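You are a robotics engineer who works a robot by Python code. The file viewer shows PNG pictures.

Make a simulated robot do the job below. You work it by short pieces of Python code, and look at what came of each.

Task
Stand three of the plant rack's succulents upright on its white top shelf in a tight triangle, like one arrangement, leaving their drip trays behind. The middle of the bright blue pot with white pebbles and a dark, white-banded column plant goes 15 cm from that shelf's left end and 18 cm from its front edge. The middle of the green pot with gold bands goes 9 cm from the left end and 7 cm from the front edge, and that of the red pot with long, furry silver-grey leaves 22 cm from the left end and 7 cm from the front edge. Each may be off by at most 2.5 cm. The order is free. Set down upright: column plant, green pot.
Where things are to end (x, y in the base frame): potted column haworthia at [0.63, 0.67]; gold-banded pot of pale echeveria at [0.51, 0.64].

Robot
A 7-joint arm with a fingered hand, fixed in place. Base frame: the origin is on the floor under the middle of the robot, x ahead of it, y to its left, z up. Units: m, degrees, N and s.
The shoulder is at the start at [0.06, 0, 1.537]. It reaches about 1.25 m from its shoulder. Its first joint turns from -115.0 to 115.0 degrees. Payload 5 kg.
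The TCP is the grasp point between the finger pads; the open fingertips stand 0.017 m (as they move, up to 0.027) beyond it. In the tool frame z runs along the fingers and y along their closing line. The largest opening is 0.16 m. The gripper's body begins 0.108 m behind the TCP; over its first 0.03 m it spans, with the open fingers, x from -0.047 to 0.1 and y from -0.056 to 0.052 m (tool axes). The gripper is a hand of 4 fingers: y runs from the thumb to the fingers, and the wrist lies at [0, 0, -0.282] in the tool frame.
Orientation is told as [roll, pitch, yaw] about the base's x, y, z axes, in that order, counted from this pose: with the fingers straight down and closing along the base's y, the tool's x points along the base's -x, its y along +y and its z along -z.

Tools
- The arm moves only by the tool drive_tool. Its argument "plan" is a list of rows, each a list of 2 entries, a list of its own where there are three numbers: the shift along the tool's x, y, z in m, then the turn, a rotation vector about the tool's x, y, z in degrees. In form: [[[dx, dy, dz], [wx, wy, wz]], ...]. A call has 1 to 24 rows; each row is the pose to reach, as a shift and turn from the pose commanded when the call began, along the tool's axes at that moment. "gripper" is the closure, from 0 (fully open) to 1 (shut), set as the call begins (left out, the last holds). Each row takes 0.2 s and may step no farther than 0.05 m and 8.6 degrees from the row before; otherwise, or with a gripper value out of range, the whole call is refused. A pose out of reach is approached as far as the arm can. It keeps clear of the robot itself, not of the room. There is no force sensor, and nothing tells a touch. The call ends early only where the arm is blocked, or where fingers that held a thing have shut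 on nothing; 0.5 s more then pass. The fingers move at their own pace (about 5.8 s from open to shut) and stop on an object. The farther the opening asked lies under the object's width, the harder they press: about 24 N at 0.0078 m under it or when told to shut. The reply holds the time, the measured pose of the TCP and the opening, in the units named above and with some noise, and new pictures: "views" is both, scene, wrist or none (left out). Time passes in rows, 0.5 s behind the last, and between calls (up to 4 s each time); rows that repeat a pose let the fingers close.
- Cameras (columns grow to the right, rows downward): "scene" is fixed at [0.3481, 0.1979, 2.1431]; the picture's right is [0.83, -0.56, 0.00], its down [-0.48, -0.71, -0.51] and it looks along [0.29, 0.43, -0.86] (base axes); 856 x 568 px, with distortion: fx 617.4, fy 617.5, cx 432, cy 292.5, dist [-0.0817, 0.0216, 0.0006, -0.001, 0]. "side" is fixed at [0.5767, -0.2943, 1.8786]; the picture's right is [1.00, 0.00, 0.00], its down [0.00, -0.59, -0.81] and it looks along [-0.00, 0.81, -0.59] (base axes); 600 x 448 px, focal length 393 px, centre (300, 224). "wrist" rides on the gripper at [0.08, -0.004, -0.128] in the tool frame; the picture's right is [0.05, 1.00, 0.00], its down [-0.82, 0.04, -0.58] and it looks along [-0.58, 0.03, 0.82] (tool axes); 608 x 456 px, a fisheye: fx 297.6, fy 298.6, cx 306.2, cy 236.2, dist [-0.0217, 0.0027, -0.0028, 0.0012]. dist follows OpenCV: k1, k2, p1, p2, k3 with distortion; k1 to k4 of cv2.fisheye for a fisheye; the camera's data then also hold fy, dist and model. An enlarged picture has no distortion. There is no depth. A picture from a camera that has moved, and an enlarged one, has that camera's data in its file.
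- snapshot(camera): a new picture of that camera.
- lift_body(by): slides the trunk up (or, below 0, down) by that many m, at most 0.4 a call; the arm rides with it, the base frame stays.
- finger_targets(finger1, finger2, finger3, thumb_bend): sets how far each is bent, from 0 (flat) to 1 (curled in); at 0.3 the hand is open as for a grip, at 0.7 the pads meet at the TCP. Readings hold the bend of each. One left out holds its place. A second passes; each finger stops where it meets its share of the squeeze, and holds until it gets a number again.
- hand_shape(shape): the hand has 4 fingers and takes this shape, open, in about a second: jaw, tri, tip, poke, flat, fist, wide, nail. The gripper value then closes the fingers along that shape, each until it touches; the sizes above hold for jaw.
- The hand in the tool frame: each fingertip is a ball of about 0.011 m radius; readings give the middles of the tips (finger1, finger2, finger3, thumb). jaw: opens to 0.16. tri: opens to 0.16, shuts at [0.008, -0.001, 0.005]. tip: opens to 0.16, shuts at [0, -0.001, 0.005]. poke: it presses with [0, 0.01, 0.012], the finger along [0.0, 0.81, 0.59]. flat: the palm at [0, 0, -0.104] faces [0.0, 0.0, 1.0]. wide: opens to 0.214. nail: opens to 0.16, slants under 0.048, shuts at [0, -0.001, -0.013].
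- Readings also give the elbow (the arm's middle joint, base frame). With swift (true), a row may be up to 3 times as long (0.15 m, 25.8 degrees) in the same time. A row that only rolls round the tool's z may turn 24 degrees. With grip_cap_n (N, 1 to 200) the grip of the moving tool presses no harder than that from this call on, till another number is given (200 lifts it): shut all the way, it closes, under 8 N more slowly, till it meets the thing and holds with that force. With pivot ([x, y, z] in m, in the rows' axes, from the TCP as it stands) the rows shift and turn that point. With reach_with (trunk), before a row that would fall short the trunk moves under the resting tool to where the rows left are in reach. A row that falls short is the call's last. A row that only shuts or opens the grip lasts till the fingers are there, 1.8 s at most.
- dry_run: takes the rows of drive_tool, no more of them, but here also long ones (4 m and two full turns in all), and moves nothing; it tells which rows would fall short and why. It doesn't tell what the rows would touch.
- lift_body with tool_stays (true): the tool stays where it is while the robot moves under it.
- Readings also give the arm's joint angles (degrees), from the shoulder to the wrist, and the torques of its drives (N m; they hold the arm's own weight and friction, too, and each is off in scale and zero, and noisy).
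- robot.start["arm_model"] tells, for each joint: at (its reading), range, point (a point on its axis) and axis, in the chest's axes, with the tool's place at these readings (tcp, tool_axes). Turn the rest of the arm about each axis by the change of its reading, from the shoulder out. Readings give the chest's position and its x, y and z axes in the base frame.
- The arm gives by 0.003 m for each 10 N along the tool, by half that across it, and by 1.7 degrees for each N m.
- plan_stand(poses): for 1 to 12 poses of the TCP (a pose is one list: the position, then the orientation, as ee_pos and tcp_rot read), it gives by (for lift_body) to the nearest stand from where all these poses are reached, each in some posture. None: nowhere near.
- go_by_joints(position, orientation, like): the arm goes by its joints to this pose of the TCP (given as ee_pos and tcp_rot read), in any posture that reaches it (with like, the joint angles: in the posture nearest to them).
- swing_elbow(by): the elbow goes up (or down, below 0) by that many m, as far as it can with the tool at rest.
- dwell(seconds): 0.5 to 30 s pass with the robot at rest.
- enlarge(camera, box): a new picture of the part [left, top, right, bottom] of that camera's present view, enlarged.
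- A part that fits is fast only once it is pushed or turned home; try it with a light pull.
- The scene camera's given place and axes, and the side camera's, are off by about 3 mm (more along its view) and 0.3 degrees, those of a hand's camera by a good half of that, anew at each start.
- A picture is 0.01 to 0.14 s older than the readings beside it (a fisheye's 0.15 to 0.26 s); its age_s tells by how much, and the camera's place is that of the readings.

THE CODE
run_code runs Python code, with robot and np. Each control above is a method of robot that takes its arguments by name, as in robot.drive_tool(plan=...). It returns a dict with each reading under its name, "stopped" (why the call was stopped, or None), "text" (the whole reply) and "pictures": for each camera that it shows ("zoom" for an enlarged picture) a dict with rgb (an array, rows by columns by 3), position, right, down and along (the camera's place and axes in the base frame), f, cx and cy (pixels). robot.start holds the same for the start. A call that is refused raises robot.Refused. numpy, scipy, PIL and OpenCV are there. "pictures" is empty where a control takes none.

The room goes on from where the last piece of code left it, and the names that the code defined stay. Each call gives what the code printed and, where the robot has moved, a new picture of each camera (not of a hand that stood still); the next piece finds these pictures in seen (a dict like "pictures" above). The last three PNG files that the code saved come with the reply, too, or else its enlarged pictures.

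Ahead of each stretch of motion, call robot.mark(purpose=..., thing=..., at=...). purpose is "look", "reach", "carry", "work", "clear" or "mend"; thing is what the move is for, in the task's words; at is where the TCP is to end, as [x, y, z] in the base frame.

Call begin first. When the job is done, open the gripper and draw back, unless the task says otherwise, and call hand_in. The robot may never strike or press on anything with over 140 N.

Request:
begin()

```text
The code runs in /workdir/runs/start0.
time_s: 0.0
ee_pos: [0.3948, 0.5016, 1.6339]
tcp_rot: [0.0, -0.1, 0.0]
gripper_width: 0.16
shape: jaw
bend: [0.3, 0.3, 0.3, 0.3]
fingertips: [[0.0302, 0.0901, 0.0071], [-0.0002, 0.0898, 0.007], [-0.03, 0.0903, 0.007], [-0.0002, -0.0918, 0.0044]]
joint angles: [-49.9, 12.6, 7.4, 95.1, -1.7, 72.4, -32.4]
joint torques: [-1.14, -20.28, 0.65, -17.15, 0.12, -0.03, 0.0]
elbow: [0.153, 0.1179, 2.0136]
trunk travel left (down, up): [-0.892, 0.098]
chest position: [0.0006, 0.0012, 1.5371]
chest axes: [[1.0, 0.0, 0.0], [0.0, 1.0, -0.0003], [0.0, 0.0003, 1.0]]
at 0 s; pictures: scene, wrist, side
```

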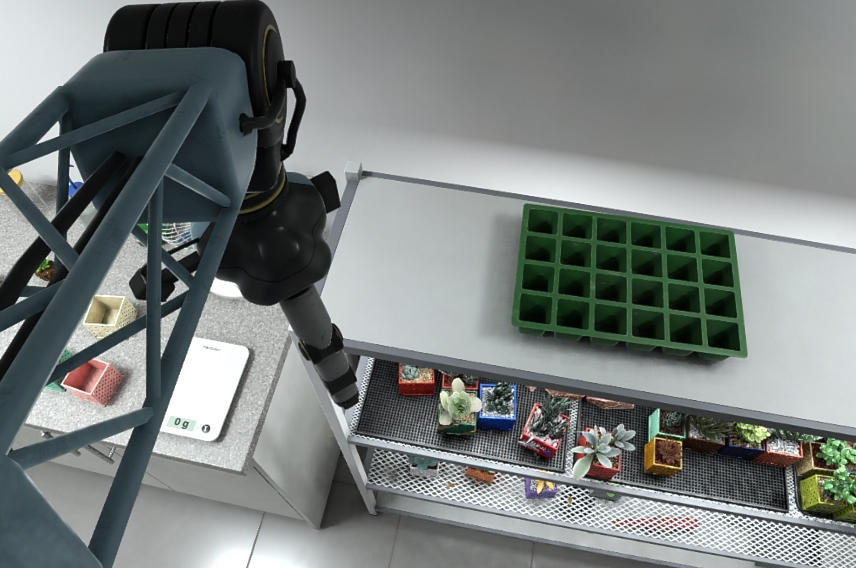

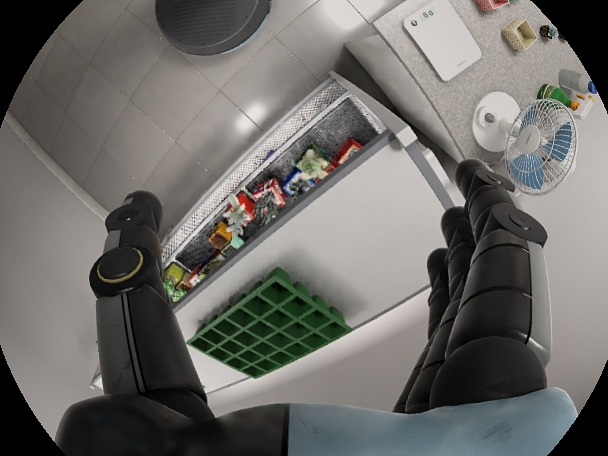

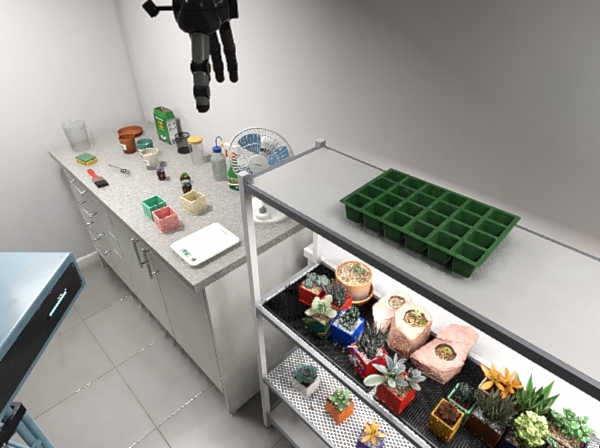

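```python
print(robot.start.keys())
for k,v in robot.start.items():
    if k!='pictures': print(k, v)
for k,p in robot.start['pictures'].items():
    print(k,{a:(b if a!='rgb' else b.shape) for a,b in p.items()})
z1=robot.enlarge(camera='side',box=[280,250,440,420])
z2=robot.enlarge(camera='scene',box=[390,350,660,510])
print({a:(b if a!='rgb' else b.shape) for a,b in z1['pictures']['zoom'].items()})
```

```text
dict_keys(['stopped', 'text', 'time_s', 'ee_pos', 'tcp_rot', 'gripper_width', 'shape', 'bend', 'fingertips', 'joint angles', 'joint torques', 'elbow', 'trunk travel left (down, up)', 'chest position', 'chest axes', 'pictures', 'arm_model'])
stopped None
text time_s: 0.0
ee_pos: [0.3948, 0.5016, 1.6339]
tcp_rot: [0.0, -0.1, 0.0]
gripper_width: 0.16
shape: jaw
bend: [0.3, 0.3, 0.3, 0.3]
fingertips: [[0.0302, 0.0901, 0.0071], [-0.0002, 0.0898, 0.007], [-0.03, 0.0903, 0.007], [-0.0002, -0.0918, 0.0044]]
joint angles: [-49.9, 12.6, 7.4, 95.1, -1.7, 72.4, -32.4]
joint torques: [-1.14, -20.28, 0.65, -17.15, 0.12, -0.03, 0.0]
elbow: [0.153, 0.1179, 2.0136]
trunk travel left (down, up): [-0.892, 0.098]
chest position: [0.0006, 0.0012, 1.5371]
chest axes: [[1.0, 0.0, 0.0], [0.0, 1.0, -0.0003], [0.0, 0.0003, 1.0]]
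time_s 0.0
ee_pos [0.3948, 0.5016, 1.6339]
tcp_rot [0.0, -0.1, 0.0]
gripper_width 0.16
shape jaw
bend [0.3, 0.3, 0.3, 0.3]
fingertips [[0.0302, 0.0901, 0.0071], [-0.0002, 0.0898, 0.007], [-0.03, 0.0903, 0.007], [-0.0002, -0.0918, 0.0044]]
joint angles [-49.9, 12.6, 7.4, 95.1, -1.7, 72.4, -32.4]
joint torques [-1.14, -20.28, 0.65, -17.15, 0.12, -0.03, 0.0]
elbow [0.153, 0.1179, 2.0136]
trunk travel left (down, up) [-0.892, 0.098]
chest position [0.0006, 0.0012, 1.5371]
chest axes [[1.0, 0.0, 0.0], [0.0, 1.0, -0.0003], [0.0, 0.0003, 1.0]]
arm_model {'at': [-49.87, 12.63, 7.43, 95.13, -1.7, 72.35, -32.37], 'range': [[-112.0, 112.0], [-18.0, 155.0], [-147.0, 147.0], [2.0, 147.0], [-164.0, 164.0], [-115.0, 115.0], [-172.0, 172.0]], 'point': [[0.06, -0.0004, -0.0999], [0.0599, -0.0004, 0.0001], [0.0811, 0.0246, 0.1462], [0.153, 0.1185, 0.4779], [0.2363, 0.2475, 0.4743], [0.3961, 0.4998, 0.3794], [0.3961, 0.4998, 0.3094]], 'axis': [[0.0, 0.0003, -1.0], [-0.7645, 0.6446, 0.0001], [0.1409, 0.1669, 0.9759], [-0.8394, 0.5427, 0.0284], [0.5102, 0.8049, -0.303], [-0.8446, 0.5354, 0.0001], [0.0, 0.0002, -1.0]], 'slides': [False, False, False, False, False, False, False], 'tcp': [0.3961, 0.4998, 0.0977], 'tool_axes': [[-1.0, 0.0, 0.0], [0.0, 1.0, 0.0002], [0.0, 0.0002, -1.0]]}
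scene {'position': array([0.3481, 0.1979, 2.1431]), 'right': array([ 0.8289, -0.5594,  0.    ]), 'down': array([-0.4801, -0.7113, -0.5133]), 'along': array([ 0.2872,  0.4255, -0.8582]), 'f': 617.4, 'cx': 432.0, 'cy': 292.5, 'fy': 617.5, 'dist': array([-0.0817,  0.0216,  0.0006, -0.001 ,  0.    ]), 'model': 'radial', 'age_s': 0.062, 'rgb': (568, 856, 3)}
wrist {'position': array([0.3177, 0.4963, 1.7625]), 'right': array([-4.990e-02,  9.988e-01,  8.000e-04]), 'down': array([0.8159, 0.0403, 0.5768]), 'along': array([ 0.5761,  0.0294, -0.8168]), 'f': 297.6, 'cx': 306.2, 'cy': 236.2, 'fy': 298.6, 'dist': array([-0.0217,  0.0027, -0.0028,  0.0012]), 'model': 'fisheye', 'age_s': 0.185, 'rgb': (456, 608, 3)}
side {'position': array([ 0.5767, -0.2943,  1.8786]), 'right': array([1.    , 0.0038, 0.    ]), 'down': array([ 0.0022, -0.5868, -0.8097]), 'along': array([-0.0031,  0.8097, -0.5868]), 'f': 393.1, 'cx': 300.0, 'cy': 224.0, 'age_s': 0.096, 'rgb': (448, 600, 3)}
{'position': array([ 0.5767, -0.2943,  1.8786]), 'right': array([1.    , 0.0038, 0.    ]), 'down': array([ 0.0022, -0.5868, -0.8097]), 'along': array([-0.0031,  0.8097, -0.5868]), 'f': 1036.0, 'cx': 141.9, 'cy': -68.5, 'age_s': 0.096, 'rgb': (448, 600, 3)}
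at 0 s; pictures: 002_zoom.png, 003_zoom.png
```

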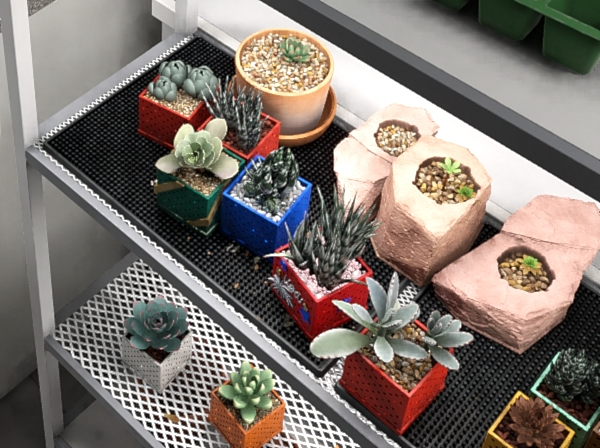

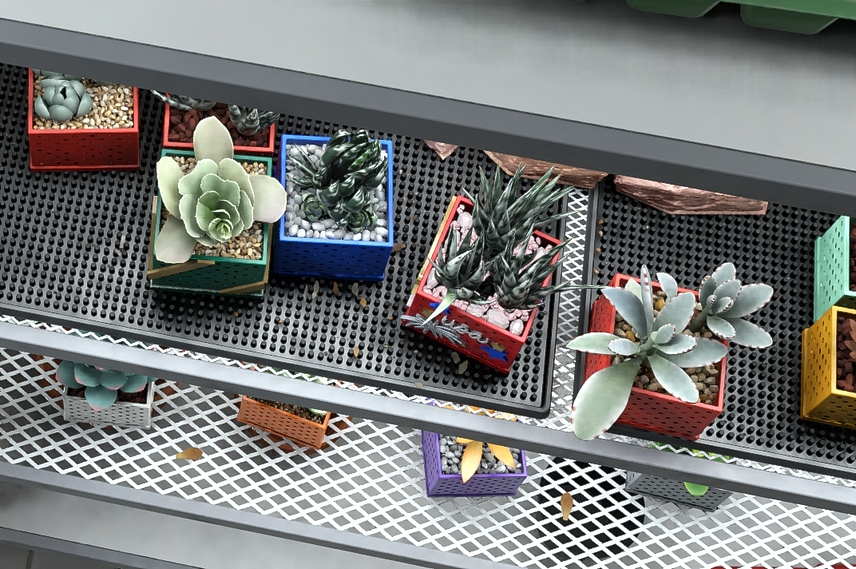

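```python
import cv2
from PIL import Image
from scipy.spatial.transform import Rotation as Rot
def ray(p,u,v):
    m=p.get('model')
    K=np.array([[p['f'],0,p['cx']],[0,p.get('fy',p['f']),p['cy']],[0,0,1.]])
    pt=np.array([[[u,v]]],float)
    if m=='fisheye': xy=cv2.fisheye.undistortPoints(pt,K,np.array(p['dist']))[0,0]
    elif m=='radial': xy=cv2.undistortPoints(pt,K,np.array(p['dist']))[0,0]
    else: xy=np.array([(u-p['cx'])/K[0,0],(v-p['cy'])/K[1,1]])
    d=np.array(p['right'])*xy[0]+np.array(p['down'])*xy[1]+np.array(p['along'])
    return np.array(p['position'],float),d/np.linalg.norm(d)
def proj(p,X):
    X=np.atleast_2d(X)-p['position']
    c=np.stack([X@p['right'],X@p['down'],X@p['along']],1)
    K=np.array([[p['f'],0,p['cx']],[0,p.get('fy',p['f']),p['cy']],[0,0,1.]])
    m=p.get('model')
    if m=='fisheye': return cv2.fisheye.projectPoints(c[None],np.zeros(3),np.zeros(3),K,np.array(p['dist']))[0].reshape(-1,2)
    d=np.array(p['dist']) if m=='radial' else np.zeros(5)
    return cv2.projectPoints(c,np.zeros(3),np.zeros(3),K,d)[0].reshape(-1,2)
def tri(*obs):
    A=np.zeros((3,3));b=np.zeros(3);rs=[]
    for p,u,v in obs:
        o,d=ray(p,u,v);M=np.eye(3)-np.outer(d,d);A+=M;b+=M@o;rs.append((o,M))
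    X=np.linalg.solve(A,b)
    return X,[float(np.linalg.norm(M@(X-o))) for o,M in rs]
def onz(p,u,v,z):
    o,d=ray(p,u,v);return o+d*(z-o[2])/d[2]
np.set_printoptions(precision=4,suppress=True)
def zoom(cam,box):
    return robot.enlarge(camera=cam,box=box)['pictures']['zoom']
S0=robot.start['pictures']
zA=zoom('side',[295,285,375,355])
zB=zoom('scene',[425,365,535,445])
zC=zoom('side',[355,345,435,425])
```

```text
at 0 s; pictures: 004_zoom.png, 005_zoom.png, 006_zoom.png
```

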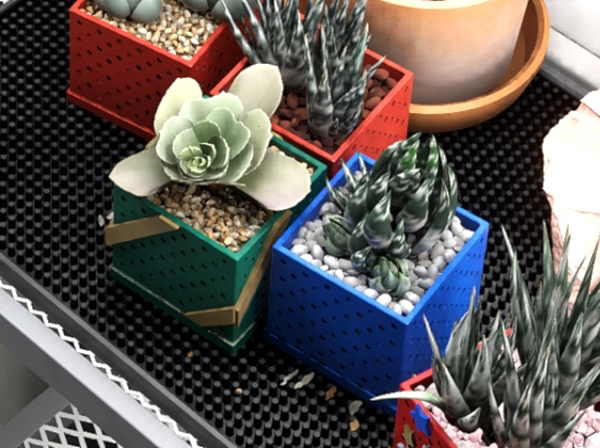

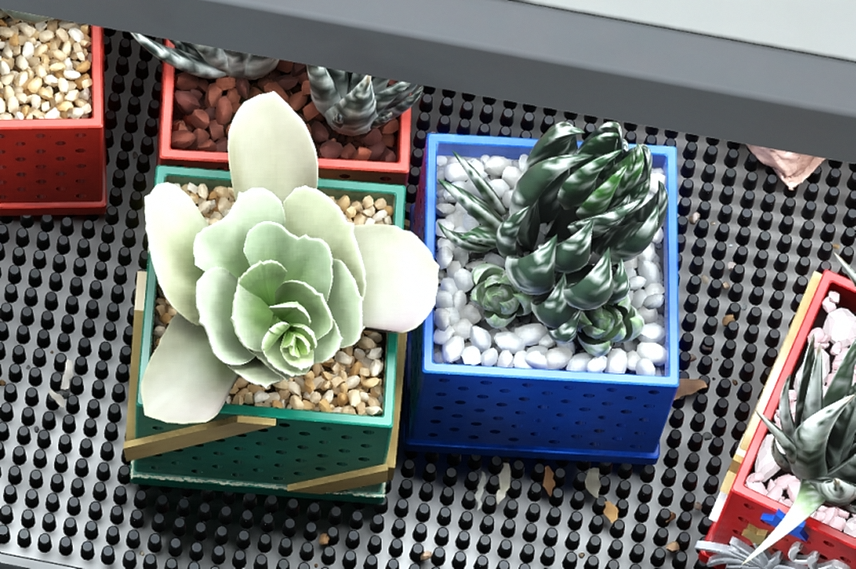

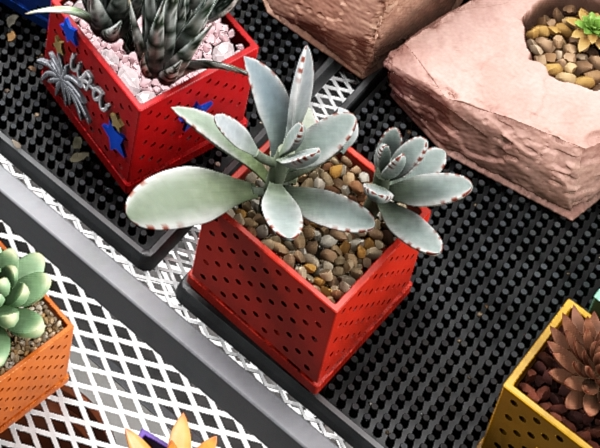

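```python
zD=zoom('scene',[555,410,660,490])
zE=zoom('side',[225,125,345,215])
zF=zoom('scene',[280,150,580,400])
print('blue')
for a,b in [((273,248),(422,372)),((408,323),(679,385)),((489,223),(676,147)),((358,153),(428,134))]:
    print(tri((zA,*a),(zB,*b)))
print('green')
for a,b in [((238,262),(392,425)),((327,167),(406,186))]:
    print(tri((zA,*a),(zB,*b)))
print('bottoms')
print(tri((zA,234,354),(zB,386,503)))
print(tri((zA,263,338),(zB,404,449)))
print(tri((zA,108,274),(zB,132,484)))
```

```text
blue
(array([0.6675, 0.4975, 0.9297]), [3.122164519907353e-05, 3.122164519926403e-05])
(array([0.7266, 0.4523, 0.9318]), [0.0002418833251754575, 0.0002418833251758037])
(array([0.7714, 0.5109, 0.932 ]), [0.0003357039965202005, 0.00033570399652021283])
(array([0.7127, 0.556 , 0.9307]), [0.0001853441535244137, 0.00018534415352422428])
green
(array([0.6507, 0.4895, 0.9293]), [0.0003018106655199694, 0.00030181066552013565])
(array([0.6968, 0.5459, 0.9321]), [0.00010418102733213422, 0.00010418102733197633])
bottoms
(array([0.651 , 0.4864, 0.8649]), [0.0002765705568733605, 0.0002765705568733409])
(array([0.6658, 0.4973, 0.8632]), [0.000273324308204665, 0.00027332430820462846])
(array([0.5901, 0.5335, 0.8668]), [0.000598511425583603, 0.0005985114255835433])
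at 0 s; pictures: 007_zoom.png, 008_zoom.png, 009_zoom.png
```

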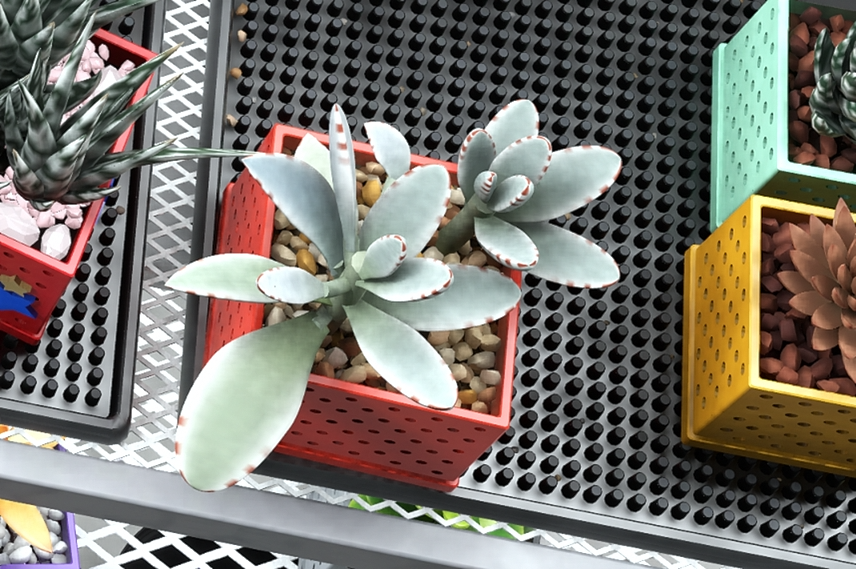

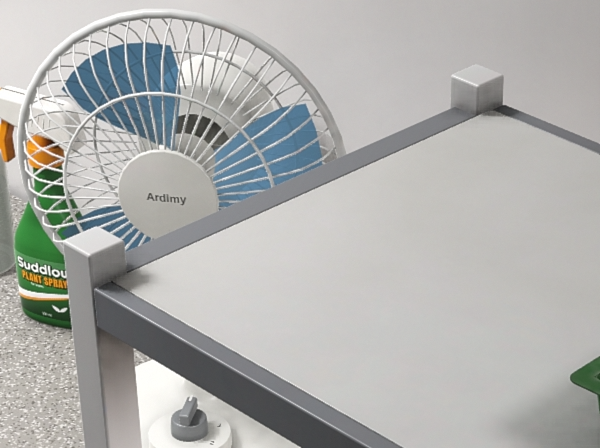

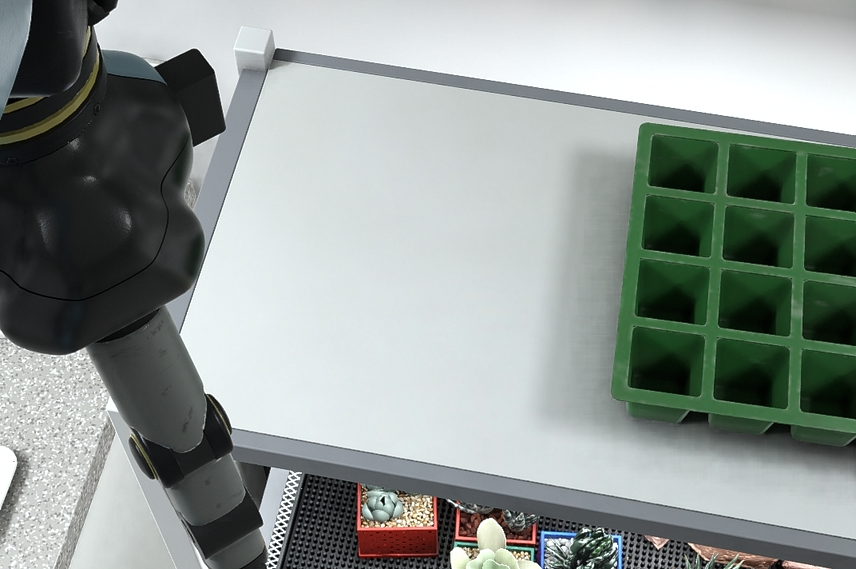

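```python
print('post top back-left')
for a,b in [((451,75),(234,51)),((479,85),(265,55)),((503,74),(272,30)),((477,65),(241,26))]:
    print(tri((zE,*a),(zF,*b)))
print('post base', tri((zE,479,114),(zF,267,71)))
print('red')
for a,b in [((335,309),(508,427)),((317,394),(457,490))]:
    print(tri((zC,*a),(zD,*b)))
for uv in [(273,124),(508,427),(522,272),(308,383),(250,330)]:
    print(onz(zD,*uv,0.932))
for uv in [(335,309),(431,212),(226,218),(352,148)]:
    print(onz(zC,*uv,0.932))
zG=zoom('side',[230,160,600,440])
zH=zoom('scene',[300,290,856,568])
zI=zoom('side',[235,165,295,210])
```

```text
post top back-left
(array([0.6193, 0.8588, 1.3675]), [0.0012920165553569594, 0.0012920165553569802])
(array([0.6361, 0.8423, 1.3681]), [0.001427270254502884, 0.00142727025450269])
(array([0.6525, 0.8606, 1.3677]), [0.0008792665159460425, 0.0008792665159461678])
(array([0.6365, 0.8791, 1.3654]), [0.0012253095846430986, 0.0012253095846429557])
post base (array([0.6369, 0.8451, 1.3473]), [0.0013425084347888484, 0.0013425084347890735])
red
(array([0.8316, 0.2525, 0.9303]), [0.0001990155461437679, 0.00019901554614351353])
(array([0.8333, 0.2503, 0.8612]), [7.30393352998292e-05, 7.303933529993117e-05])
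[0.8344 0.3568 0.932 ]
[0.8307 0.2524 0.932 ]
[0.8648 0.2831 0.932 ]
[0.7919 0.2936 0.932 ]
[0.7883 0.3144 0.932 ]
[0.8313 0.2516 0.932 ]
[0.8863 0.2999 0.932 ]
[0.7894 0.2964 0.932 ]
[0.8563 0.3336 0.932 ]
at 0 s; pictures: 010_zoom.png, 011_zoom.png, 012_zoom.png
```

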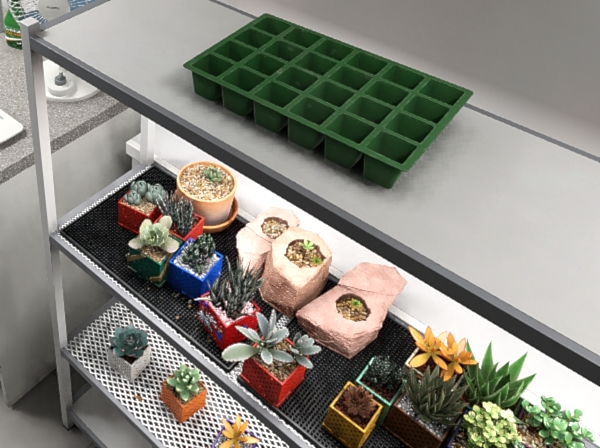

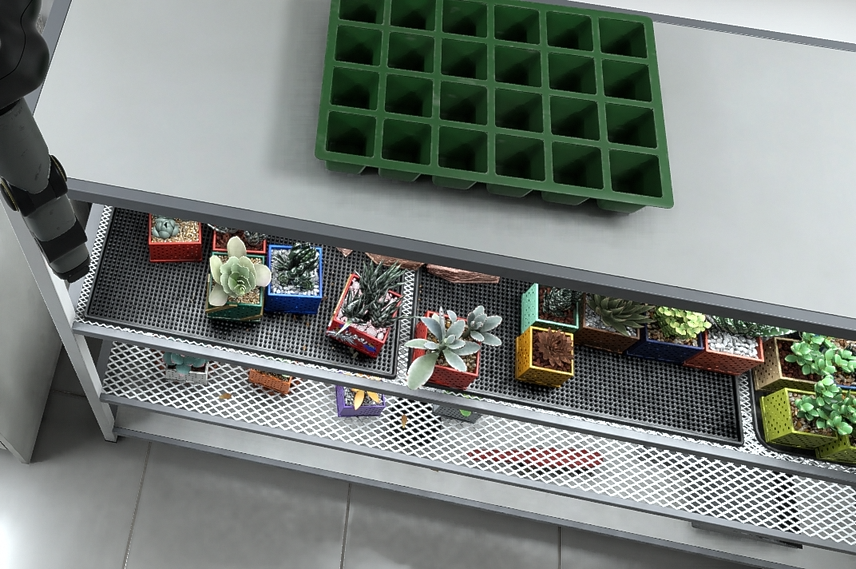

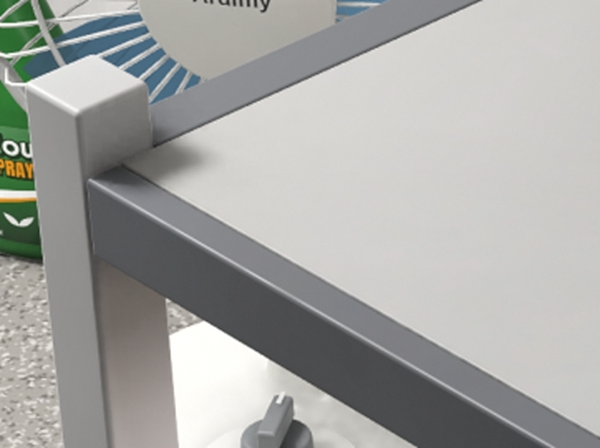

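```python
def plane(p,a,b):
    o,d1=ray(p,*a);_,d2=ray(p,*b);n=np.cross(d1,d2);return o,n/np.linalg.norm(n)
def hit(pl,p,uv):
    o,d=ray(p,*uv);return o+d*((pl[0]-o)@pl[1])/(d@pl[1])
def edges(p,col,r0,r1):
    g=p['rgb'].astype(float).mean(2)[:,col-1:col+2].mean(1)
    d=np.gradient(g); out=[]
    for r in range(r0,r1):
        if abs(d[r])>5 and abs(d[r])>=abs(d[r-1]) and abs(d[r])>abs(d[r+1]):
            a,b,c=abs(d[r-1]),abs(d[r]),abs(d[r+1]); out.append((round(r+0.5*(a-c)/(a-2*b+c),1),int(d[r])))
    return out
for c,r0,r1 in [(60,30,80),(300,170,225),(590,330,400)]: print('G',c,edges(zG,c,r0,r1))
for c,r0,r1 in [(80,170,210),(450,235,280),(840,305,345)]: print('H',c,edges(zH,c,r0,r1))
for c,r0,r1 in [(200,200,340),(500,350,445)]: print('I',c,edges(zI,c,r0,r1))
for c,r0,r1 in [(490,100,130),(590,135,170)]: print('Gback',c,edges(zG,c,r0,r1))
for c,r0,r1 in [(530,105,135),(590,130,160)]: print('Eback',c,edges(zE,c,r0,r1))
for c,r0,r1 in [(300,45,75),(600,90,120)]: print('Fback',c,edges(zF,c,r0,r1))
for c,r0,r1 in [(700,10,40),(840,30,60)]: print('Hback',c,edges(zH,c,r0,r1))
```

```text
G 60 [(np.float64(48.6), -36), (np.float64(51.9), 5), (np.float64(54.8), -30), (np.float64(65.9), 52), (np.float64(70.2), 10), (np.float64(72.3), -39), (np.float64(77.5), -11)]
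G 300 [(np.float64(185.0), -34), (np.float64(193.1), -25), (np.float64(208.2), 85), (np.float64(219.2), -5)]
G 590 [(np.float64(350.0), -38), (np.float64(358.3), 5), (np.float64(360.8), -45), (np.float64(380.8), 88)]
H 80 [(np.float64(179.0), -64), (np.float64(180.6), 18), (np.float64(190.7), -27), (np.float64(200.2), -21)]
H 450 [(np.float64(245.2), -55), (np.float64(257.2), -29), (np.float64(267.3), 83), (np.float64(270.8), -64), (np.float64(274.0), 6), (np.float64(276.1), -10), (np.float64(278.0), 17)]
H 840 [(np.float64(315.0), -63), (np.float64(316.7), 27), (np.float64(327.6), -51), (np.float64(338.0), 56), (np.float64(339.9), -24), (np.float64(342.0), -12)]
I 200 [(np.float64(209.0), -31), (np.float64(241.5), 23), (np.float64(244.9), -28), (np.float64(317.9), 29), (np.float64(321.7), 31)]
I 500 [(np.float64(379.9), -33), (np.float64(383.1), 6), (np.float64(415.0), 21), (np.float64(418.3), -29)]
Gback 490 [(np.float64(112.3), -31), (np.float64(116.7), 36)]
Gback 590 [(np.float64(153.3), -26), (np.float64(158.3), 38)]
Eback 530 [(np.float64(114.9), -30), (np.float64(124.6), 28)]
Eback 590 [(np.float64(139.4), -28), (np.float64(149.7), 26)]
Fback 300 [(np.float64(51.1), -62), (np.float64(63.2), 43)]
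Fback 600 [(np.float64(96.3), -68), (np.float64(108.9), 47)]
Hback 700 [(np.float64(19.9), -65), (np.float64(26.2), 9), (np.float64(28.4), 32)]
Hback 840 [(np.float64(41.0), -66), (np.float64(49.5), 29)]
at 0 s; pictures: none, as the robot has not moved
```

```python
pl=plane(zG,(60,48.6),(590,350.0)); A=[hit(pl,zH,uv) for uv in [(80,179),(450,245.2),(840,315)]]; print('white front',A)
pl=plane(zG,(60,54.5),(590,360.5)); B=[hit(pl,zH,uv) for uv in [(80,190.7),(450,257.2),(840,327.6)]]; print('rail top front',B)
pl=plane(zG,(60,65.9),(590,380.8)); print('rail bottom',[hit(pl,zH,uv) for uv in [(80,200.2),(450,267.3),(840,338)]])
pl=plane(zG,(490,116.7),(590,158.3)); print('white back',[hit(pl,zH,uv) for uv in [(700,28.4),(840,49.5)]])
for z in (1.343,1.346,1.35):
    print(z,[onz(zI,*uv,z) for uv in [(120,165),(89,180),(156,147),(470,3),(152,103),(370,3)]])
print([onz(zI,*uv,1.367) for uv in [(26,84),(77,112),(149,82),(96,55)]])
for c,r0,r1 in [(80,245,285),(200,340,385),(270,395,445)]: print('G',c,edges(zG,c,r0,r1))
for c,r0,r1 in [(100,320,350),(350,365,395),(700,435,470)]: print('H',c,edges(zH,c,r0,r1))
```

```text
white front [array([0.4758, 0.5934, 1.3434]), array([0.7293, 0.3386, 1.3434]), array([0.9753, 0.0912, 1.3435])]
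rail top front [array([0.4693, 0.5821, 1.344 ]), array([0.7211, 0.3296, 1.3435]), array([0.9653, 0.0839, 1.3435])]
rail bottom [array([0.4675, 0.5841, 1.3211]), array([0.7248, 0.3257, 1.3207]), array([0.975 , 0.0745, 1.3201])]
white back [array([1.1176, 0.374 , 1.3496]), array([1.2197, 0.2727, 1.3486])]
1.343 [array([0.4283, 0.6415, 1.343 ]), array([0.4208, 0.6332, 1.343 ]), array([0.4371, 0.6514, 1.343 ]), array([0.5204, 0.7371, 1.343 ]), array([0.4334, 0.6764, 1.343 ]), array([0.491, 0.737, 1.343])]
1.346 [array([0.4292, 0.6362, 1.346 ]), array([0.4217, 0.628 , 1.346 ]), array([0.4379, 0.6461, 1.346 ]), array([0.5207, 0.7313, 1.346 ]), array([0.4342, 0.671 , 1.346 ]), array([0.4915, 0.7312, 1.346 ])]
1.35 [array([0.4303, 0.6292, 1.35  ]), array([0.4228, 0.6211, 1.35  ]), array([0.439 , 0.6391, 1.35  ]), array([0.5211, 0.7236, 1.35  ]), array([0.4352, 0.6637, 1.35  ]), array([0.4921, 0.7235, 1.35  ])]
[array([0.4045, 0.6433, 1.367 ]), array([0.4202, 0.6279, 1.367 ]), array([0.4377, 0.6446, 1.367 ]), array([0.4216, 0.6599, 1.367 ])]
G 80 [(np.float64(245.0), 24), (np.float64(247.9), -12), (np.float64(251.7), 68), (np.float64(254.0), -28), (np.float64(260.9), -43), (np.float64(267.5), 18)]
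G 200 [(np.float64(340.9), -15), (np.float64(343.8), 37), (np.float64(346.9), -33), (np.float64(350.8), 73), (np.float64(354.1), -23), (np.float64(362.1), -52), (np.float64(369.1), 48), (np.float64(373.8), 52), (np.float64(376.2), -37), (np.float64(378.4), 34), (np.float64(380.6), -57)]
G 270 [(np.float64(409.9), 65), (np.float64(413.5), -35), (np.float64(421.3), -31), (np.float64(429.2), 69), (np.float64(435.1), -82), (np.float64(438.0), 77), (np.float64(439.8), -41), (np.float64(442.8), 29)]
H 100 [(np.float64(323.9), 111), (np.float64(326.3), -32), (np.float64(333.8), -61), (np.float64(338.4), -26)]
H 350 [(np.float64(366.0), 28), (np.float64(368.1), -64), (np.float64(371.7), 84), (np.float64(373.7), -26), (np.float64(379.8), 5), (np.float64(382.8), -78), (np.float64(387.0), 31), (np.float64(389.1), -25), (np.float64(392.1), 39)]
H 700 [(np.float64(436.1), -78), (np.float64(439.4), 85), (np.float64(444.6), 11), (np.float64(451.4), -77), (np.float64(456.1), 21), (np.float64(459.0), 86), (np.float64(464.3), -69), (np.float64(467.5), 84)]
at 0 s; pictures: none, as the robot has not moved
```

```python
ang=np.radians(-45.15); U=np.array([np.cos(ang),np.sin(ang),0]); V=np.array([-np.sin(ang),np.cos(ang),0]); Z=np.array([0,0,1.])
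O=-0.176*U+0.743*V
def rk(X): X=np.array(X,float)-O; return np.stack([X@U,X@V,X@Z],-1)
def bs(u,v,z): return O+u*U+v*V+z*Z
print('given',rk([.63,.67,0]),rk([.51,.64,0]), 'left edge', rk([0.4334,0.6764,0]),rk([0.491,0.737,0]),rk([0.6193,0.8588,0]),rk([0.4045,0.6433,0]))
pots={'blue':(np.array([0.7196,0.5042,0]),-37.4),'green':(np.array([0.6448,0.5410,0]),-38.5),'red':(np.array([0.8327,0.3045,0]),-47.2)}
def loc(n,X):
    c,a=pots[n];a=np.radians(a);X=np.array(X)-c
    return np.array([X[0]*np.cos(a)+X[1]*np.sin(a),-X[0]*np.sin(a)+X[1]*np.cos(a),X[2]])
def T(n,name,*obs):
    X,e=tri(*obs);print(n,name,loc(n,X),round(e[0],4))
print('green rim',[loc('green',onz(zB,*uv,0.931)) for uv in [(157,166),(406,186),(392,425),(137,405),(222,414)]])
T('green','right leaf',(zA,311,180),(zB,438,280))
T('green','back leaf',(zA,274,66),(zB,272,92))
T('green','left leaf',(zA,184,78),(zB,152,190))
T('green','frontleft leaf',(zA,112,180),(zB,146,415))
T('green','centre',(zA,200,158),(zB,296,346))
T('blue','top',(zA,421,134),(zB,612,125))
T('blue','top2',(zA,425,140),(zB,630,150))
T('blue','left spike',(zA,327,180),(zB,441,180))
print('red behind rim (blue frame)',[loc('blue',onz(zB,*uv,0.931)) for uv in [(160,159),(408,173),(411,110)]],[loc('blue',onz(zA,*uv,0.931)) for uv in [(333,162),(413,72)]])
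print('dubai rim (blue frame)',[loc('blue',onz(zB,*uv,0.931)) for uv in [(826,271),(732,490)]])
T('red','big leaf tip',(zC,127,208),(zD,190,485))
T('red','left leaf',(zC,172,109),(zD,166,283))
T('red','backleft leaf',(zC,245,57),(zD,243,159))
T('red','back leaf',(zC,307,45),(zD,337,104))
T('red','backright leaf',(zC,353,117),(zD,441,168))
T('red','right leaf',(zC,375,222),(zD,521,295))
T('red','front leaf',(zC,292,237),(zD,450,406))
T('red','pup right',(zC,472,186),(zD,621,157))
T('red','pup front',(zC,441,250),(zD,619,279))
T('red','dubai spike',(zC,247,73),(zD,255,153))
print('dubai rim (red frame)',[loc('red',onz(zD,*uv,0.931)) for uv in [(74,276),(158,55)]])
print('yellow rim (red frame)',[loc('red',onz(zD,*uv,0.925)) for uv in [(750,388),(752,195)]])
pl=plane(zG,(80,253),(270,412));print('rail2 top',[rk(hit(pl,zH,uv)) for uv in [(100,325),(350,372.5),(700,440.5)]])
pl=plane(zG,(80,260.9),(270,421.3));print('rail2 top front',[rk(hit(pl,zH,uv)) for uv in [(100,333.8),(350,382.8),(700,451.4)]])
zJ=zoom('side',[135,0,275,120])
zK=zoom('side',[325,285,405,345])
zL=zoom('wrist',[200,120,380,255])
```

```text
given [0.1453 0.1762 0.    ] [0.0819 0.0699 0.    ] left edge [0.0021 0.0413 0.    ] [-0.0002  0.1249  0.    ] [0.0039 0.3017 0.    ] [ 0.0052 -0.0025  0.    ]
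green rim [array([-0.0365,  0.0373,  0.931 ]), array([0.0378, 0.0367, 0.931 ]), array([ 0.0367, -0.0369,  0.931 ]), array([-0.0371, -0.0367,  0.931 ]), array([-0.0124, -0.0375,  0.931 ])]
green right leaf [ 0.0484 -0.001   0.9615] 0.0029
green back leaf [-0.0043  0.0486  0.9653] 0.0004
green left leaf [-0.037   0.0177  0.9605] 0.0001
green frontleft leaf [-0.0342 -0.0434  0.9422] 0.0001
green centre [ 0.0072 -0.0308  0.9753] 0.0007
blue top [0.0098 0.013  0.9979] 0.0019
blue top2 [0.015  0.0045 1.004 ] 0.0004
blue left spike [-0.0362  0.0166  0.9334] 0.0053
red behind rim (blue frame) [array([-0.1167,  0.024 ,  0.931 ]), array([-0.0428,  0.0239,  0.931 ]), array([-0.0423,  0.0442,  0.931 ])] [array([-0.0434,  0.0245,  0.931 ]), array([-0.0437,  0.1003,  0.931 ])]
dubai rim (blue frame) [array([0.0806, 0.0005, 0.931 ]), array([ 0.0519, -0.0673,  0.931 ])]
red big leaf tip [-0.0521 -0.0786  0.9507] 0.0007
red left leaf [-0.0672 -0.0278  0.9611] 0.0002
red backleft leaf [-0.0534  0.005   0.9841] 0.0003
red back leaf [-0.0322  0.0209  1.    ] 0.0004
red backright leaf [0.0007 0.0146 0.9856] 0.0004
red right leaf [ 0.0317 -0.0067  0.96  ] 0.0012
red front leaf [ 0.0129 -0.0453  0.968 ] 0.0011
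red pup right [0.0539 0.0357 0.9695] 0.0004
red pup front [0.0591 0.0053 0.9573] 0.0013
red dubai spike [-0.0501  0.0086  0.9738] 0.0026
dubai rim (red frame) [array([-0.0886, -0.0214,  0.931 ]), array([-0.0726,  0.0506,  0.931 ])]
yellow rim (red frame) [array([ 0.1054, -0.0075,  0.925 ]), array([0.1034, 0.0501, 0.925 ])]
rail2 top [array([0.0632, 0.0172, 0.8518]), array([0.4271, 0.0215, 0.8429]), array([0.9088, 0.0229, 0.8391])]
rail2 top front [array([0.0655, 0.0062, 0.8461]), array([0.4282, 0.006 , 0.847 ]), array([0.9032, 0.0056, 0.8481])]
at 0 s; pictures: 013_zoom.png, 014_zoom.png, 015_zoom.png
```

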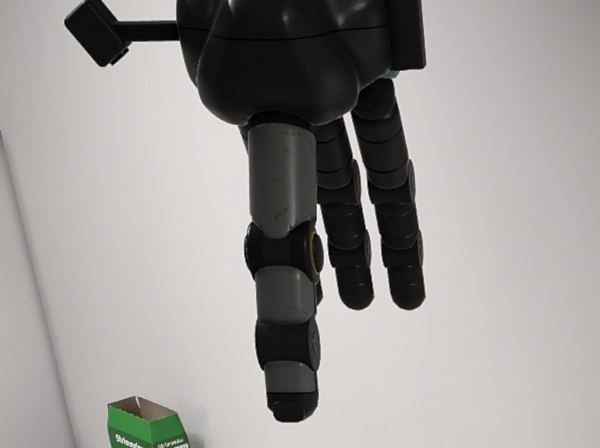

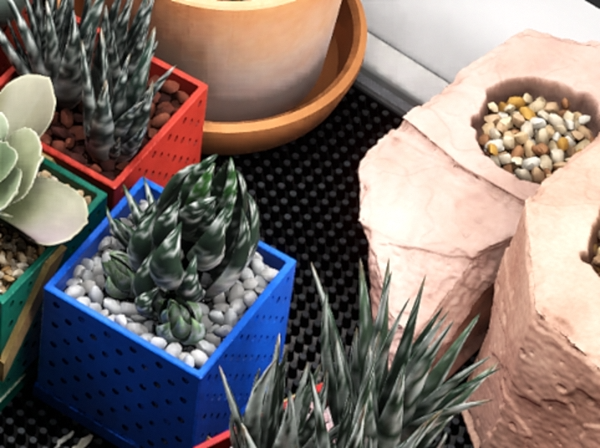

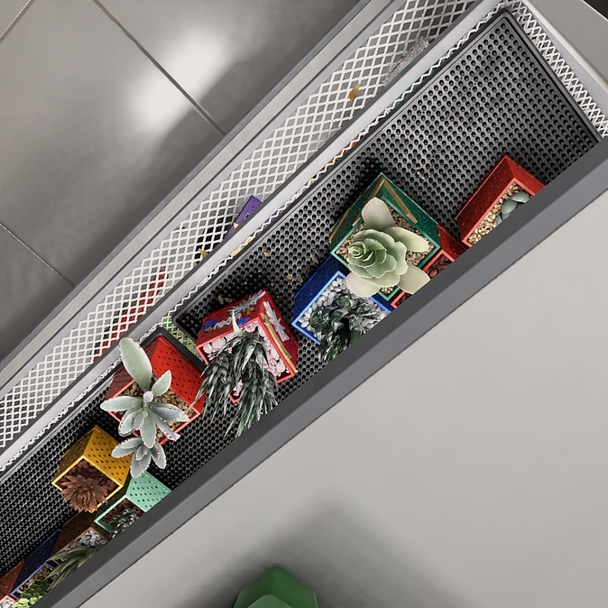

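```python
T('blue','neighbour leaf',(zA,385,58),(zB,422,88))
print('saucer front',[loc('blue',onz(zK,*uv,0.875)) for uv in [(210,135),(270,125),(330,95),(365,40)]])
print('terracotta rim',[loc('blue',onz(zK,*uv,0.95)) for uv in [(200,8),(250,12),(300,5)]])
T('blue','stone corner',(zK,359,222),(zB,792,189))
print('stone',[loc('blue',onz(zK,*uv,z)) for uv,z in [((359,168),0.91),((404,118),0.92),((359,222),.90)]])
AM=robot.start['arm_model']
def fk(q,h=1.5371):
    R=np.eye(3);t=np.zeros(3);pts=[];axs=[]
    for i in range(7):
        a=np.array(AM['axis'][i]);p=np.array(AM['point'][i])
        pts.append(R@p+t);axs.append(R@a)
        Ri=Rot.from_rotvec(a/np.linalg.norm(a)*np.radians(q[i]-AM['at'][i])).as_matrix()
        t=t+R@(p-Ri@p);R=R@Ri
    c=np.array([0,0,h])
    return R@np.array(AM['tcp'])+t+c,R@np.array(AM['tool_axes']).T,np.array(pts)+c,np.array(axs)
R0=np.diag([-1.,1,-1])
def rpy2R(r): return Rot.from_euler('xyz',r,degrees=True).as_matrix()@R0
def R2rpy(R): return Rot.from_matrix(R@R0.T).as_euler('xyz',degrees=True)
def rows(P0,Ra,poses):
    return [[(Ra.T@(p-P0)).round(5).tolist(),Rot.from_matrix(Ra.T@R).as_rotvec(degrees=True).round(3).tolist()] for p,R in poses]
Pc=np.array([0.3955,0.5005,1.6345]);Rc=rpy2R([0,0,0])
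Rb=rpy2R([0,0,-37.4])
pb=pots['blue'][0]+Z*0.925
d=robot.dry_run(plan=rows(Pc,Rc,[(pb-0.28*V+Z*0.5,Rb),(pb-0.28*V+Z*0.12,Rb),(pb+Z*0.12,Rb),(pb,Rb)]))
print(d)
print(robot.plan_stand(poses=[list(pb)+[0,0,-37.4],list(bs(.15,.18,1.44))+[0,0,-45]]))
```

```text
blue neighbour leaf [-0.036   0.0333  0.9952] 0.0109
saucer front [array([-0.0509,  0.1223,  0.875 ]), array([-0.0324,  0.1443,  0.875 ]), array([-0.0199,  0.1774,  0.875 ]), array([-0.0243,  0.2184,  0.875 ])]
terracotta rim [array([-0.0622,  0.121 ,  0.95  ]), array([-0.0433,  0.1323,  0.95  ]), array([-0.028 ,  0.1496,  0.95  ])]
blue stone corner [0.0668 0.0048 1.0003] 0.0087
stone [array([0.0252, 0.116 , 0.91  ]), array([0.0302, 0.1449, 0.92  ]), array([0.0367, 0.0975, 0.9   ])]
{'stopped': None, 'text': 'every row is in reach\nfingertips at the last pose, as now bent (base frame): [[0.751, 0.594, 0.918], [0.775, 0.575, 0.918], [0.799, 0.557, 0.918], [0.664, 0.431, 0.921]]', 'every row is in reach': '', 'fingertips at the last pose, as now bent (base frame)': [[0.751, 0.594, 0.918], [0.775, 0.575, 0.918], [0.799, 0.557, 0.918], [0.664, 0.431, 0.921]], 'pictures': {}}
{'stopped': None, 'text': 'by: 0.0', 'by': 0.0, 'pictures': {}}
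at 0 s; pictures: scene, wrist, side
```

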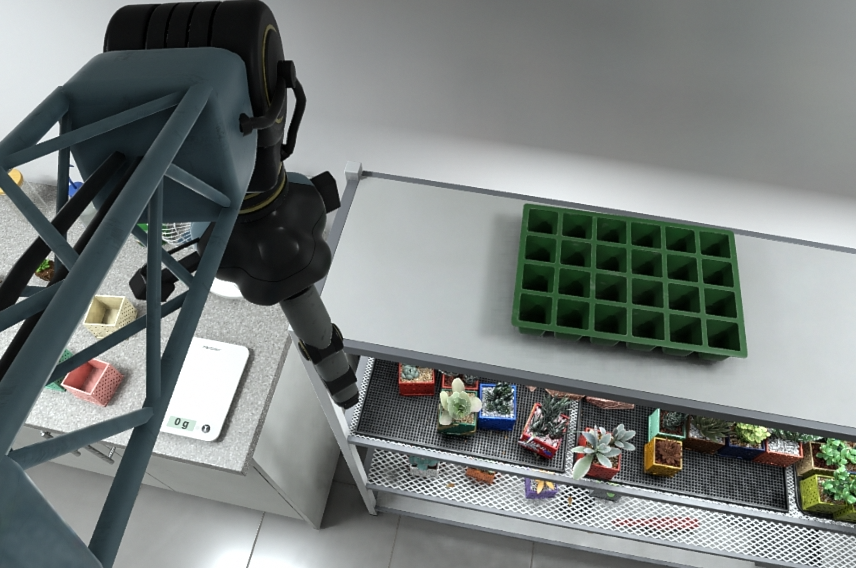

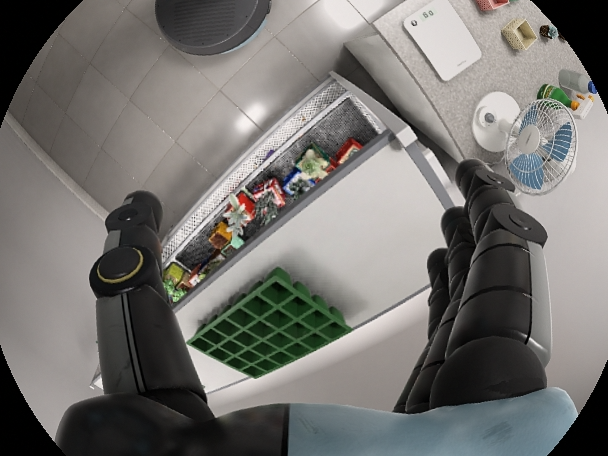

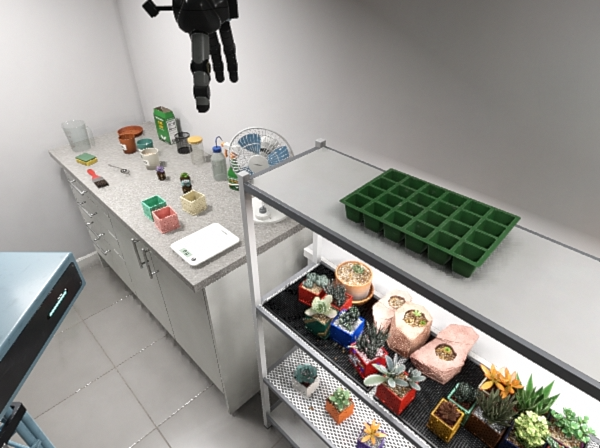

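```python
from scipy.optimize import least_squares
from scipy.interpolate import PchipInterpolator
def ik(P,R,h,q0):
    lo,hi=np.array(AM['range']).T
    def f(q):
        p,r,pts,_=fk(q,h)
        return np.r_[(p-P)*100,Rot.from_matrix(r@R.T).as_rotvec()*30,(q-q0)*1e-4,q[2]*2e-3]
    s=least_squares(f,np.clip(q0,lo+.01,hi-.01),bounds=(lo,hi));return s.x,np.linalg.norm(s.fun[:6])
def glob(n,x,y,z):
    c,a=pots[n];a=np.radians(a)
    return np.array([c[0]+x*np.cos(a)-y*np.sin(a),c[1]+x*np.sin(a)+y*np.cos(a),z])
def Rtop(yaw,th): return rpy2R([th,0,yaw])
def bluepose(x,ytip,th,zw,yt=0.091,zt=0.006):
    R=Rtop(pots['blue'][1],th);t=np.radians(th)
    y=ytip-yt*np.cos(t)-zt*np.sin(t)
    return glob('blue',x,y,zw-0.282*np.cos(t)),R
def path(poses,v=0.04,w=7.0,ease=True):
    Ra=poses[0][1]
    X=np.array([np.r_[p,Rot.from_matrix(Ra.T@R).as_rotvec(degrees=True)] for p,R in poses])
    v=np.broadcast_to(v,len(X)-1)
    dd=np.array([max(np.linalg.norm(b[0]-a[0])/vv,np.degrees(Rot.from_matrix(a[1].T@b[1]).magnitude())/w,1e-3) for a,b,vv in zip(poses[:-1],poses[1:],v)])
    s=np.r_[0,np.cumsum(dd)];f=PchipInterpolator(s,X)
    n=int(np.ceil(s[-1]+(1 if ease else 0)));wt=np.ones(n)
    if ease and n>2: wt[0]=wt[-1]=0.5
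    ss=np.cumsum(wt)/wt.sum()*s[-1]
    return [(x[:3],Ra@Rot.from_rotvec(x[3:],degrees=True).as_matrix()) for x in f(ss)]
cmd=[np.array([0.3961,0.4998,1.6347]),rpy2R([0,0,0])]
last=robot.start
def show(r):
    print({k:r.get(k) for k in ['stopped','time_s','ee_pos','tcp_rot','gripper_width','bend','fingertips','joint angles','joint torques','elbow','chest position']})
    print('cmd',cmd[0],R2rpy(cmd[1]),'err',np.array(r['ee_pos'])-cmd[0])
def go(wps,v=0.04,w=7.0,dry=False,hold=0,**kw):
    global last
    ps=path([tuple(cmd)]+list(wps),v,w); ps+= [ps[-1]]*hold
    pl=rows(cmd[0],cmd[1],ps)
    al=[tuple(cmd)]+ps
    print(len(pl),'rows; max step',max(np.linalg.norm(b[0]-a[0]) for a,b in zip(al,ps)),max(np.degrees(Rot.from_matrix(a[1].T@b[1]).magnitude()) for a,b in zip(al,ps)))
    if dry: print(robot.dry_run(plan=pl)['text']);return ps
    r=robot.drive_tool(plan=pl,**kw);cmd[0],cmd[1]=ps[-1];last=r;show(r);return r
q=np.array(AM['at'])
for a in [(0.005,-0.175,42,1.216),(0.006,0,38,1.216),(0.006,0.06,30,1.216),(0.006,0.085,20,1.216),(0.003,0.091,0,1.204),(0.006,0.091-0.125,0,1.225),(0.006,0.091-0.24,0,1.24)]:
    P,R=bluepose(*a);q,e=ik(P,R,0.837,q);_,_,pts,ax=fk(q,0.837)
    print(a,q.round(0),round(e,3),'wrist',rk(pts[5]),'elbow',rk(pts[3]),'slope',np.degrees(np.arcsin(-ax[4][2])).round(1), 'z',R[:,2])
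for h in (1.3,1.337,1.4,1.45):
    q2,e=ik(bs(.15,.18,1.43),Rtop(-45,0),h,q);print(h,q2.round(0),e)
for z in (0.862,0.89,0.92): X=onz(zB,792,189,z);print(loc('blue',X),proj(zK,X))
T('blue','dubai spike',(zK,312,262),(zB,833,252))
print(robot.snapshot(camera='side').keys())
```

```text
(0.005, -0.175, 42, 1.216) [-21.  -7.  -0. 118.  35.  37. -54.] 0.0 wrist [ 0.3897 -0.3077  1.2158] elbow [ 0.2117 -0.7171  1.3379] slope 20.7 z [ 0.4064  0.5316 -0.7431]
(0.006, 0, 38, 1.216) [-31.  12.  -0.  96.  22.  38. -35.] 0.0 wrist [ 0.3655 -0.123   1.2158] elbow [ 0.2543 -0.5607  1.3169] slope 18.0 z [ 0.3739  0.4891 -0.788 ]
(0.006, 0.06, 30, 1.216) [-33.  21.  -0.  83.  13.  48. -26.] 0.0 wrist [ 0.3539 -0.0376  1.2158] elbow [ 0.2625 -0.4856  1.2875] slope 14.3 z [ 0.3037  0.3972 -0.866 ]
(0.006, 0.085, 20, 1.216) [-35.  29.  -0.  72.   7.  61. -20.] 0.0 wrist [0.3453 0.0256 1.2157] elbow [ 0.2661 -0.4287  1.2552] slope 10.2 z [ 0.2077  0.2717 -0.9397]
(0.003, 0.091, 0, 1.204) [-37.  43.  -0.  49.  -0.  88. -15.] 0.0 wrist [0.329  0.1232 1.2037] elbow [ 0.2677 -0.3347  1.1757] slope 1.9 z [ 0.  0. -1.]
(0.006, -0.034, 0, 1.225) [-34.  25.  -0.  76.  -0.  79. -18.] 0.0 wrist [ 0.3488 -0.0002  1.2247] elbow [ 0.2647 -0.4531  1.2702] slope 11.0 z [ 0.  0. -1.]
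(0.006, -0.149, 0, 1.24) [-31.  12.  -0.  93.  -0.  75. -22.] 0.0 wrist [ 0.3643 -0.1142  1.2397] elbow [ 0.2543 -0.5572  1.3159] slope 14.8 z [ 0.  0. -1.]
1.3 [-49.  60.  -1.  10.   1. 109.   4.] 0.820934747957043
1.337 [-49.  57.  -0.  21.  -0. 102.   4.] 1.8323396601046913e-05
1.4 [-49.  53.  -0.  38.  -0.  90.   4.] 5.807122481894378e-06
1.45 [-49.  52.  -0.  44.  -0.  83.   4.] 4.101782742481674e-06
[0.0815 0.0538 0.862 ] [[392.1866 396.6971]]
[0.0774 0.0424 0.89  ] [[377.6818 366.375 ]]
[0.0729 0.0301 0.92  ] [[361.5548 332.6619]]
blue dubai spike [ 0.0704 -0.0248  1.0122] 0.0005
dict_keys(['stopped', 'text', 'taken', 'pictures'])
at 0 s; pictures: none, as the robot has not moved
```

```python
PA,RA=bluepose(0.005,-0.18,42,1.216)
Pg,Rg=bluepose(0.003,0.091,0,1.204)
robot.mark(purpose='reach',thing='bright blue pot with the column plant',at=Pg.round(3).tolist())
go([(PA+Z*0.7,RA)],dry=True)
r=go([(PA+Z*0.7,RA)],v=0.04,w=7)
tips=np.array(r['ee_pos'])+np.array(r['fingertips'])@rpy2R(r['tcp_rot']).T
print(rk(tips))
def lift(by,**kw):
    global last
    r=robot.lift_body(by=by,**kw);last=r
    if not kw.get('tool_stays'): cmd[0]=cmd[0]+Z*by
    show(r);return r
if r['stopped'] is None and rk(tips)[:,1].max()<-0.04:
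    r=lift(-0.4)
```

```text
9 rows; max step 0.034246705674893914 6.958717351024754
every row is in reach
fingertips at the last pose, as now bent (base frame): [[0.59, 0.377, 1.761], [0.614, 0.359, 1.761], [0.638, 0.34, 1.761], [0.531, 0.25, 1.642]]
9 rows; max step 0.034246705674893914 6.958717351024754
{'stopped': None, 'time_s': 2.3, 'ee_pos': [0.5707, 0.3025, 1.7066], 'tcp_rot': [42.0, 0.1, -37.5], 'gripper_width': 0.16, 'bend': [0.3, 0.3, 0.3, 0.3], 'fingertips': [[0.0298, 0.0901, 0.0063], [-0.001, 0.0907, 0.006], [-0.0302, 0.0901, 0.0063], [-0.0002, -0.0918, 0.0044]], 'joint angles': [-32.4, -7.6, -10.4, 118.1, 32.8, 36.5, -51.9], 'joint torques': [-1.61, -11.14, 0.77, -18.64, 0.58, -1.31, 0.0], 'elbow': [0.0457, -0.0162, 2.036], 'chest position': [0.0009, 0.0012, 1.537]}
cmd [0.5707 0.3013 1.7064] [ 42.    0.  -37.4] err [-0.      0.0012  0.0002]
[[ 0.3251 -0.0585  1.7623]
 [ 0.3556 -0.0541  1.7628]
 [ 0.3846 -0.0505  1.7622]
 [ 0.3728 -0.1897  1.6419]]
{'stopped': None, 'time_s': 7.7, 'ee_pos': [0.5705, 0.3021, 1.3058], 'tcp_rot': [41.9, -0.1, -37.4], 'gripper_width': 0.16, 'bend': [0.3, 0.3, 0.3, 0.3], 'fingertips': [[0.0298, 0.0901, 0.0063], [-0.001, 0.0907, 0.006], [-0.0302, 0.0901, 0.0063], [-0.0002, -0.0918, 0.0044]], 'joint angles': [-33.5, -7.6, -11.3, 118.0, 32.2, 36.4, -51.3], 'joint torques': [-1.56, -10.2, 1.2, -18.37, 0.72, -1.41, -0.03], 'elbow': [0.0433, -0.023, 1.6372], 'chest position': [-0.0002, 0.0, 1.1367]}
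cmd [0.5707 0.3013 1.3064] [ 42.    0.  -37.4] err [-0.0002  0.0008 -0.0006]
at 8 s; pictures: scene, wrist, side
```

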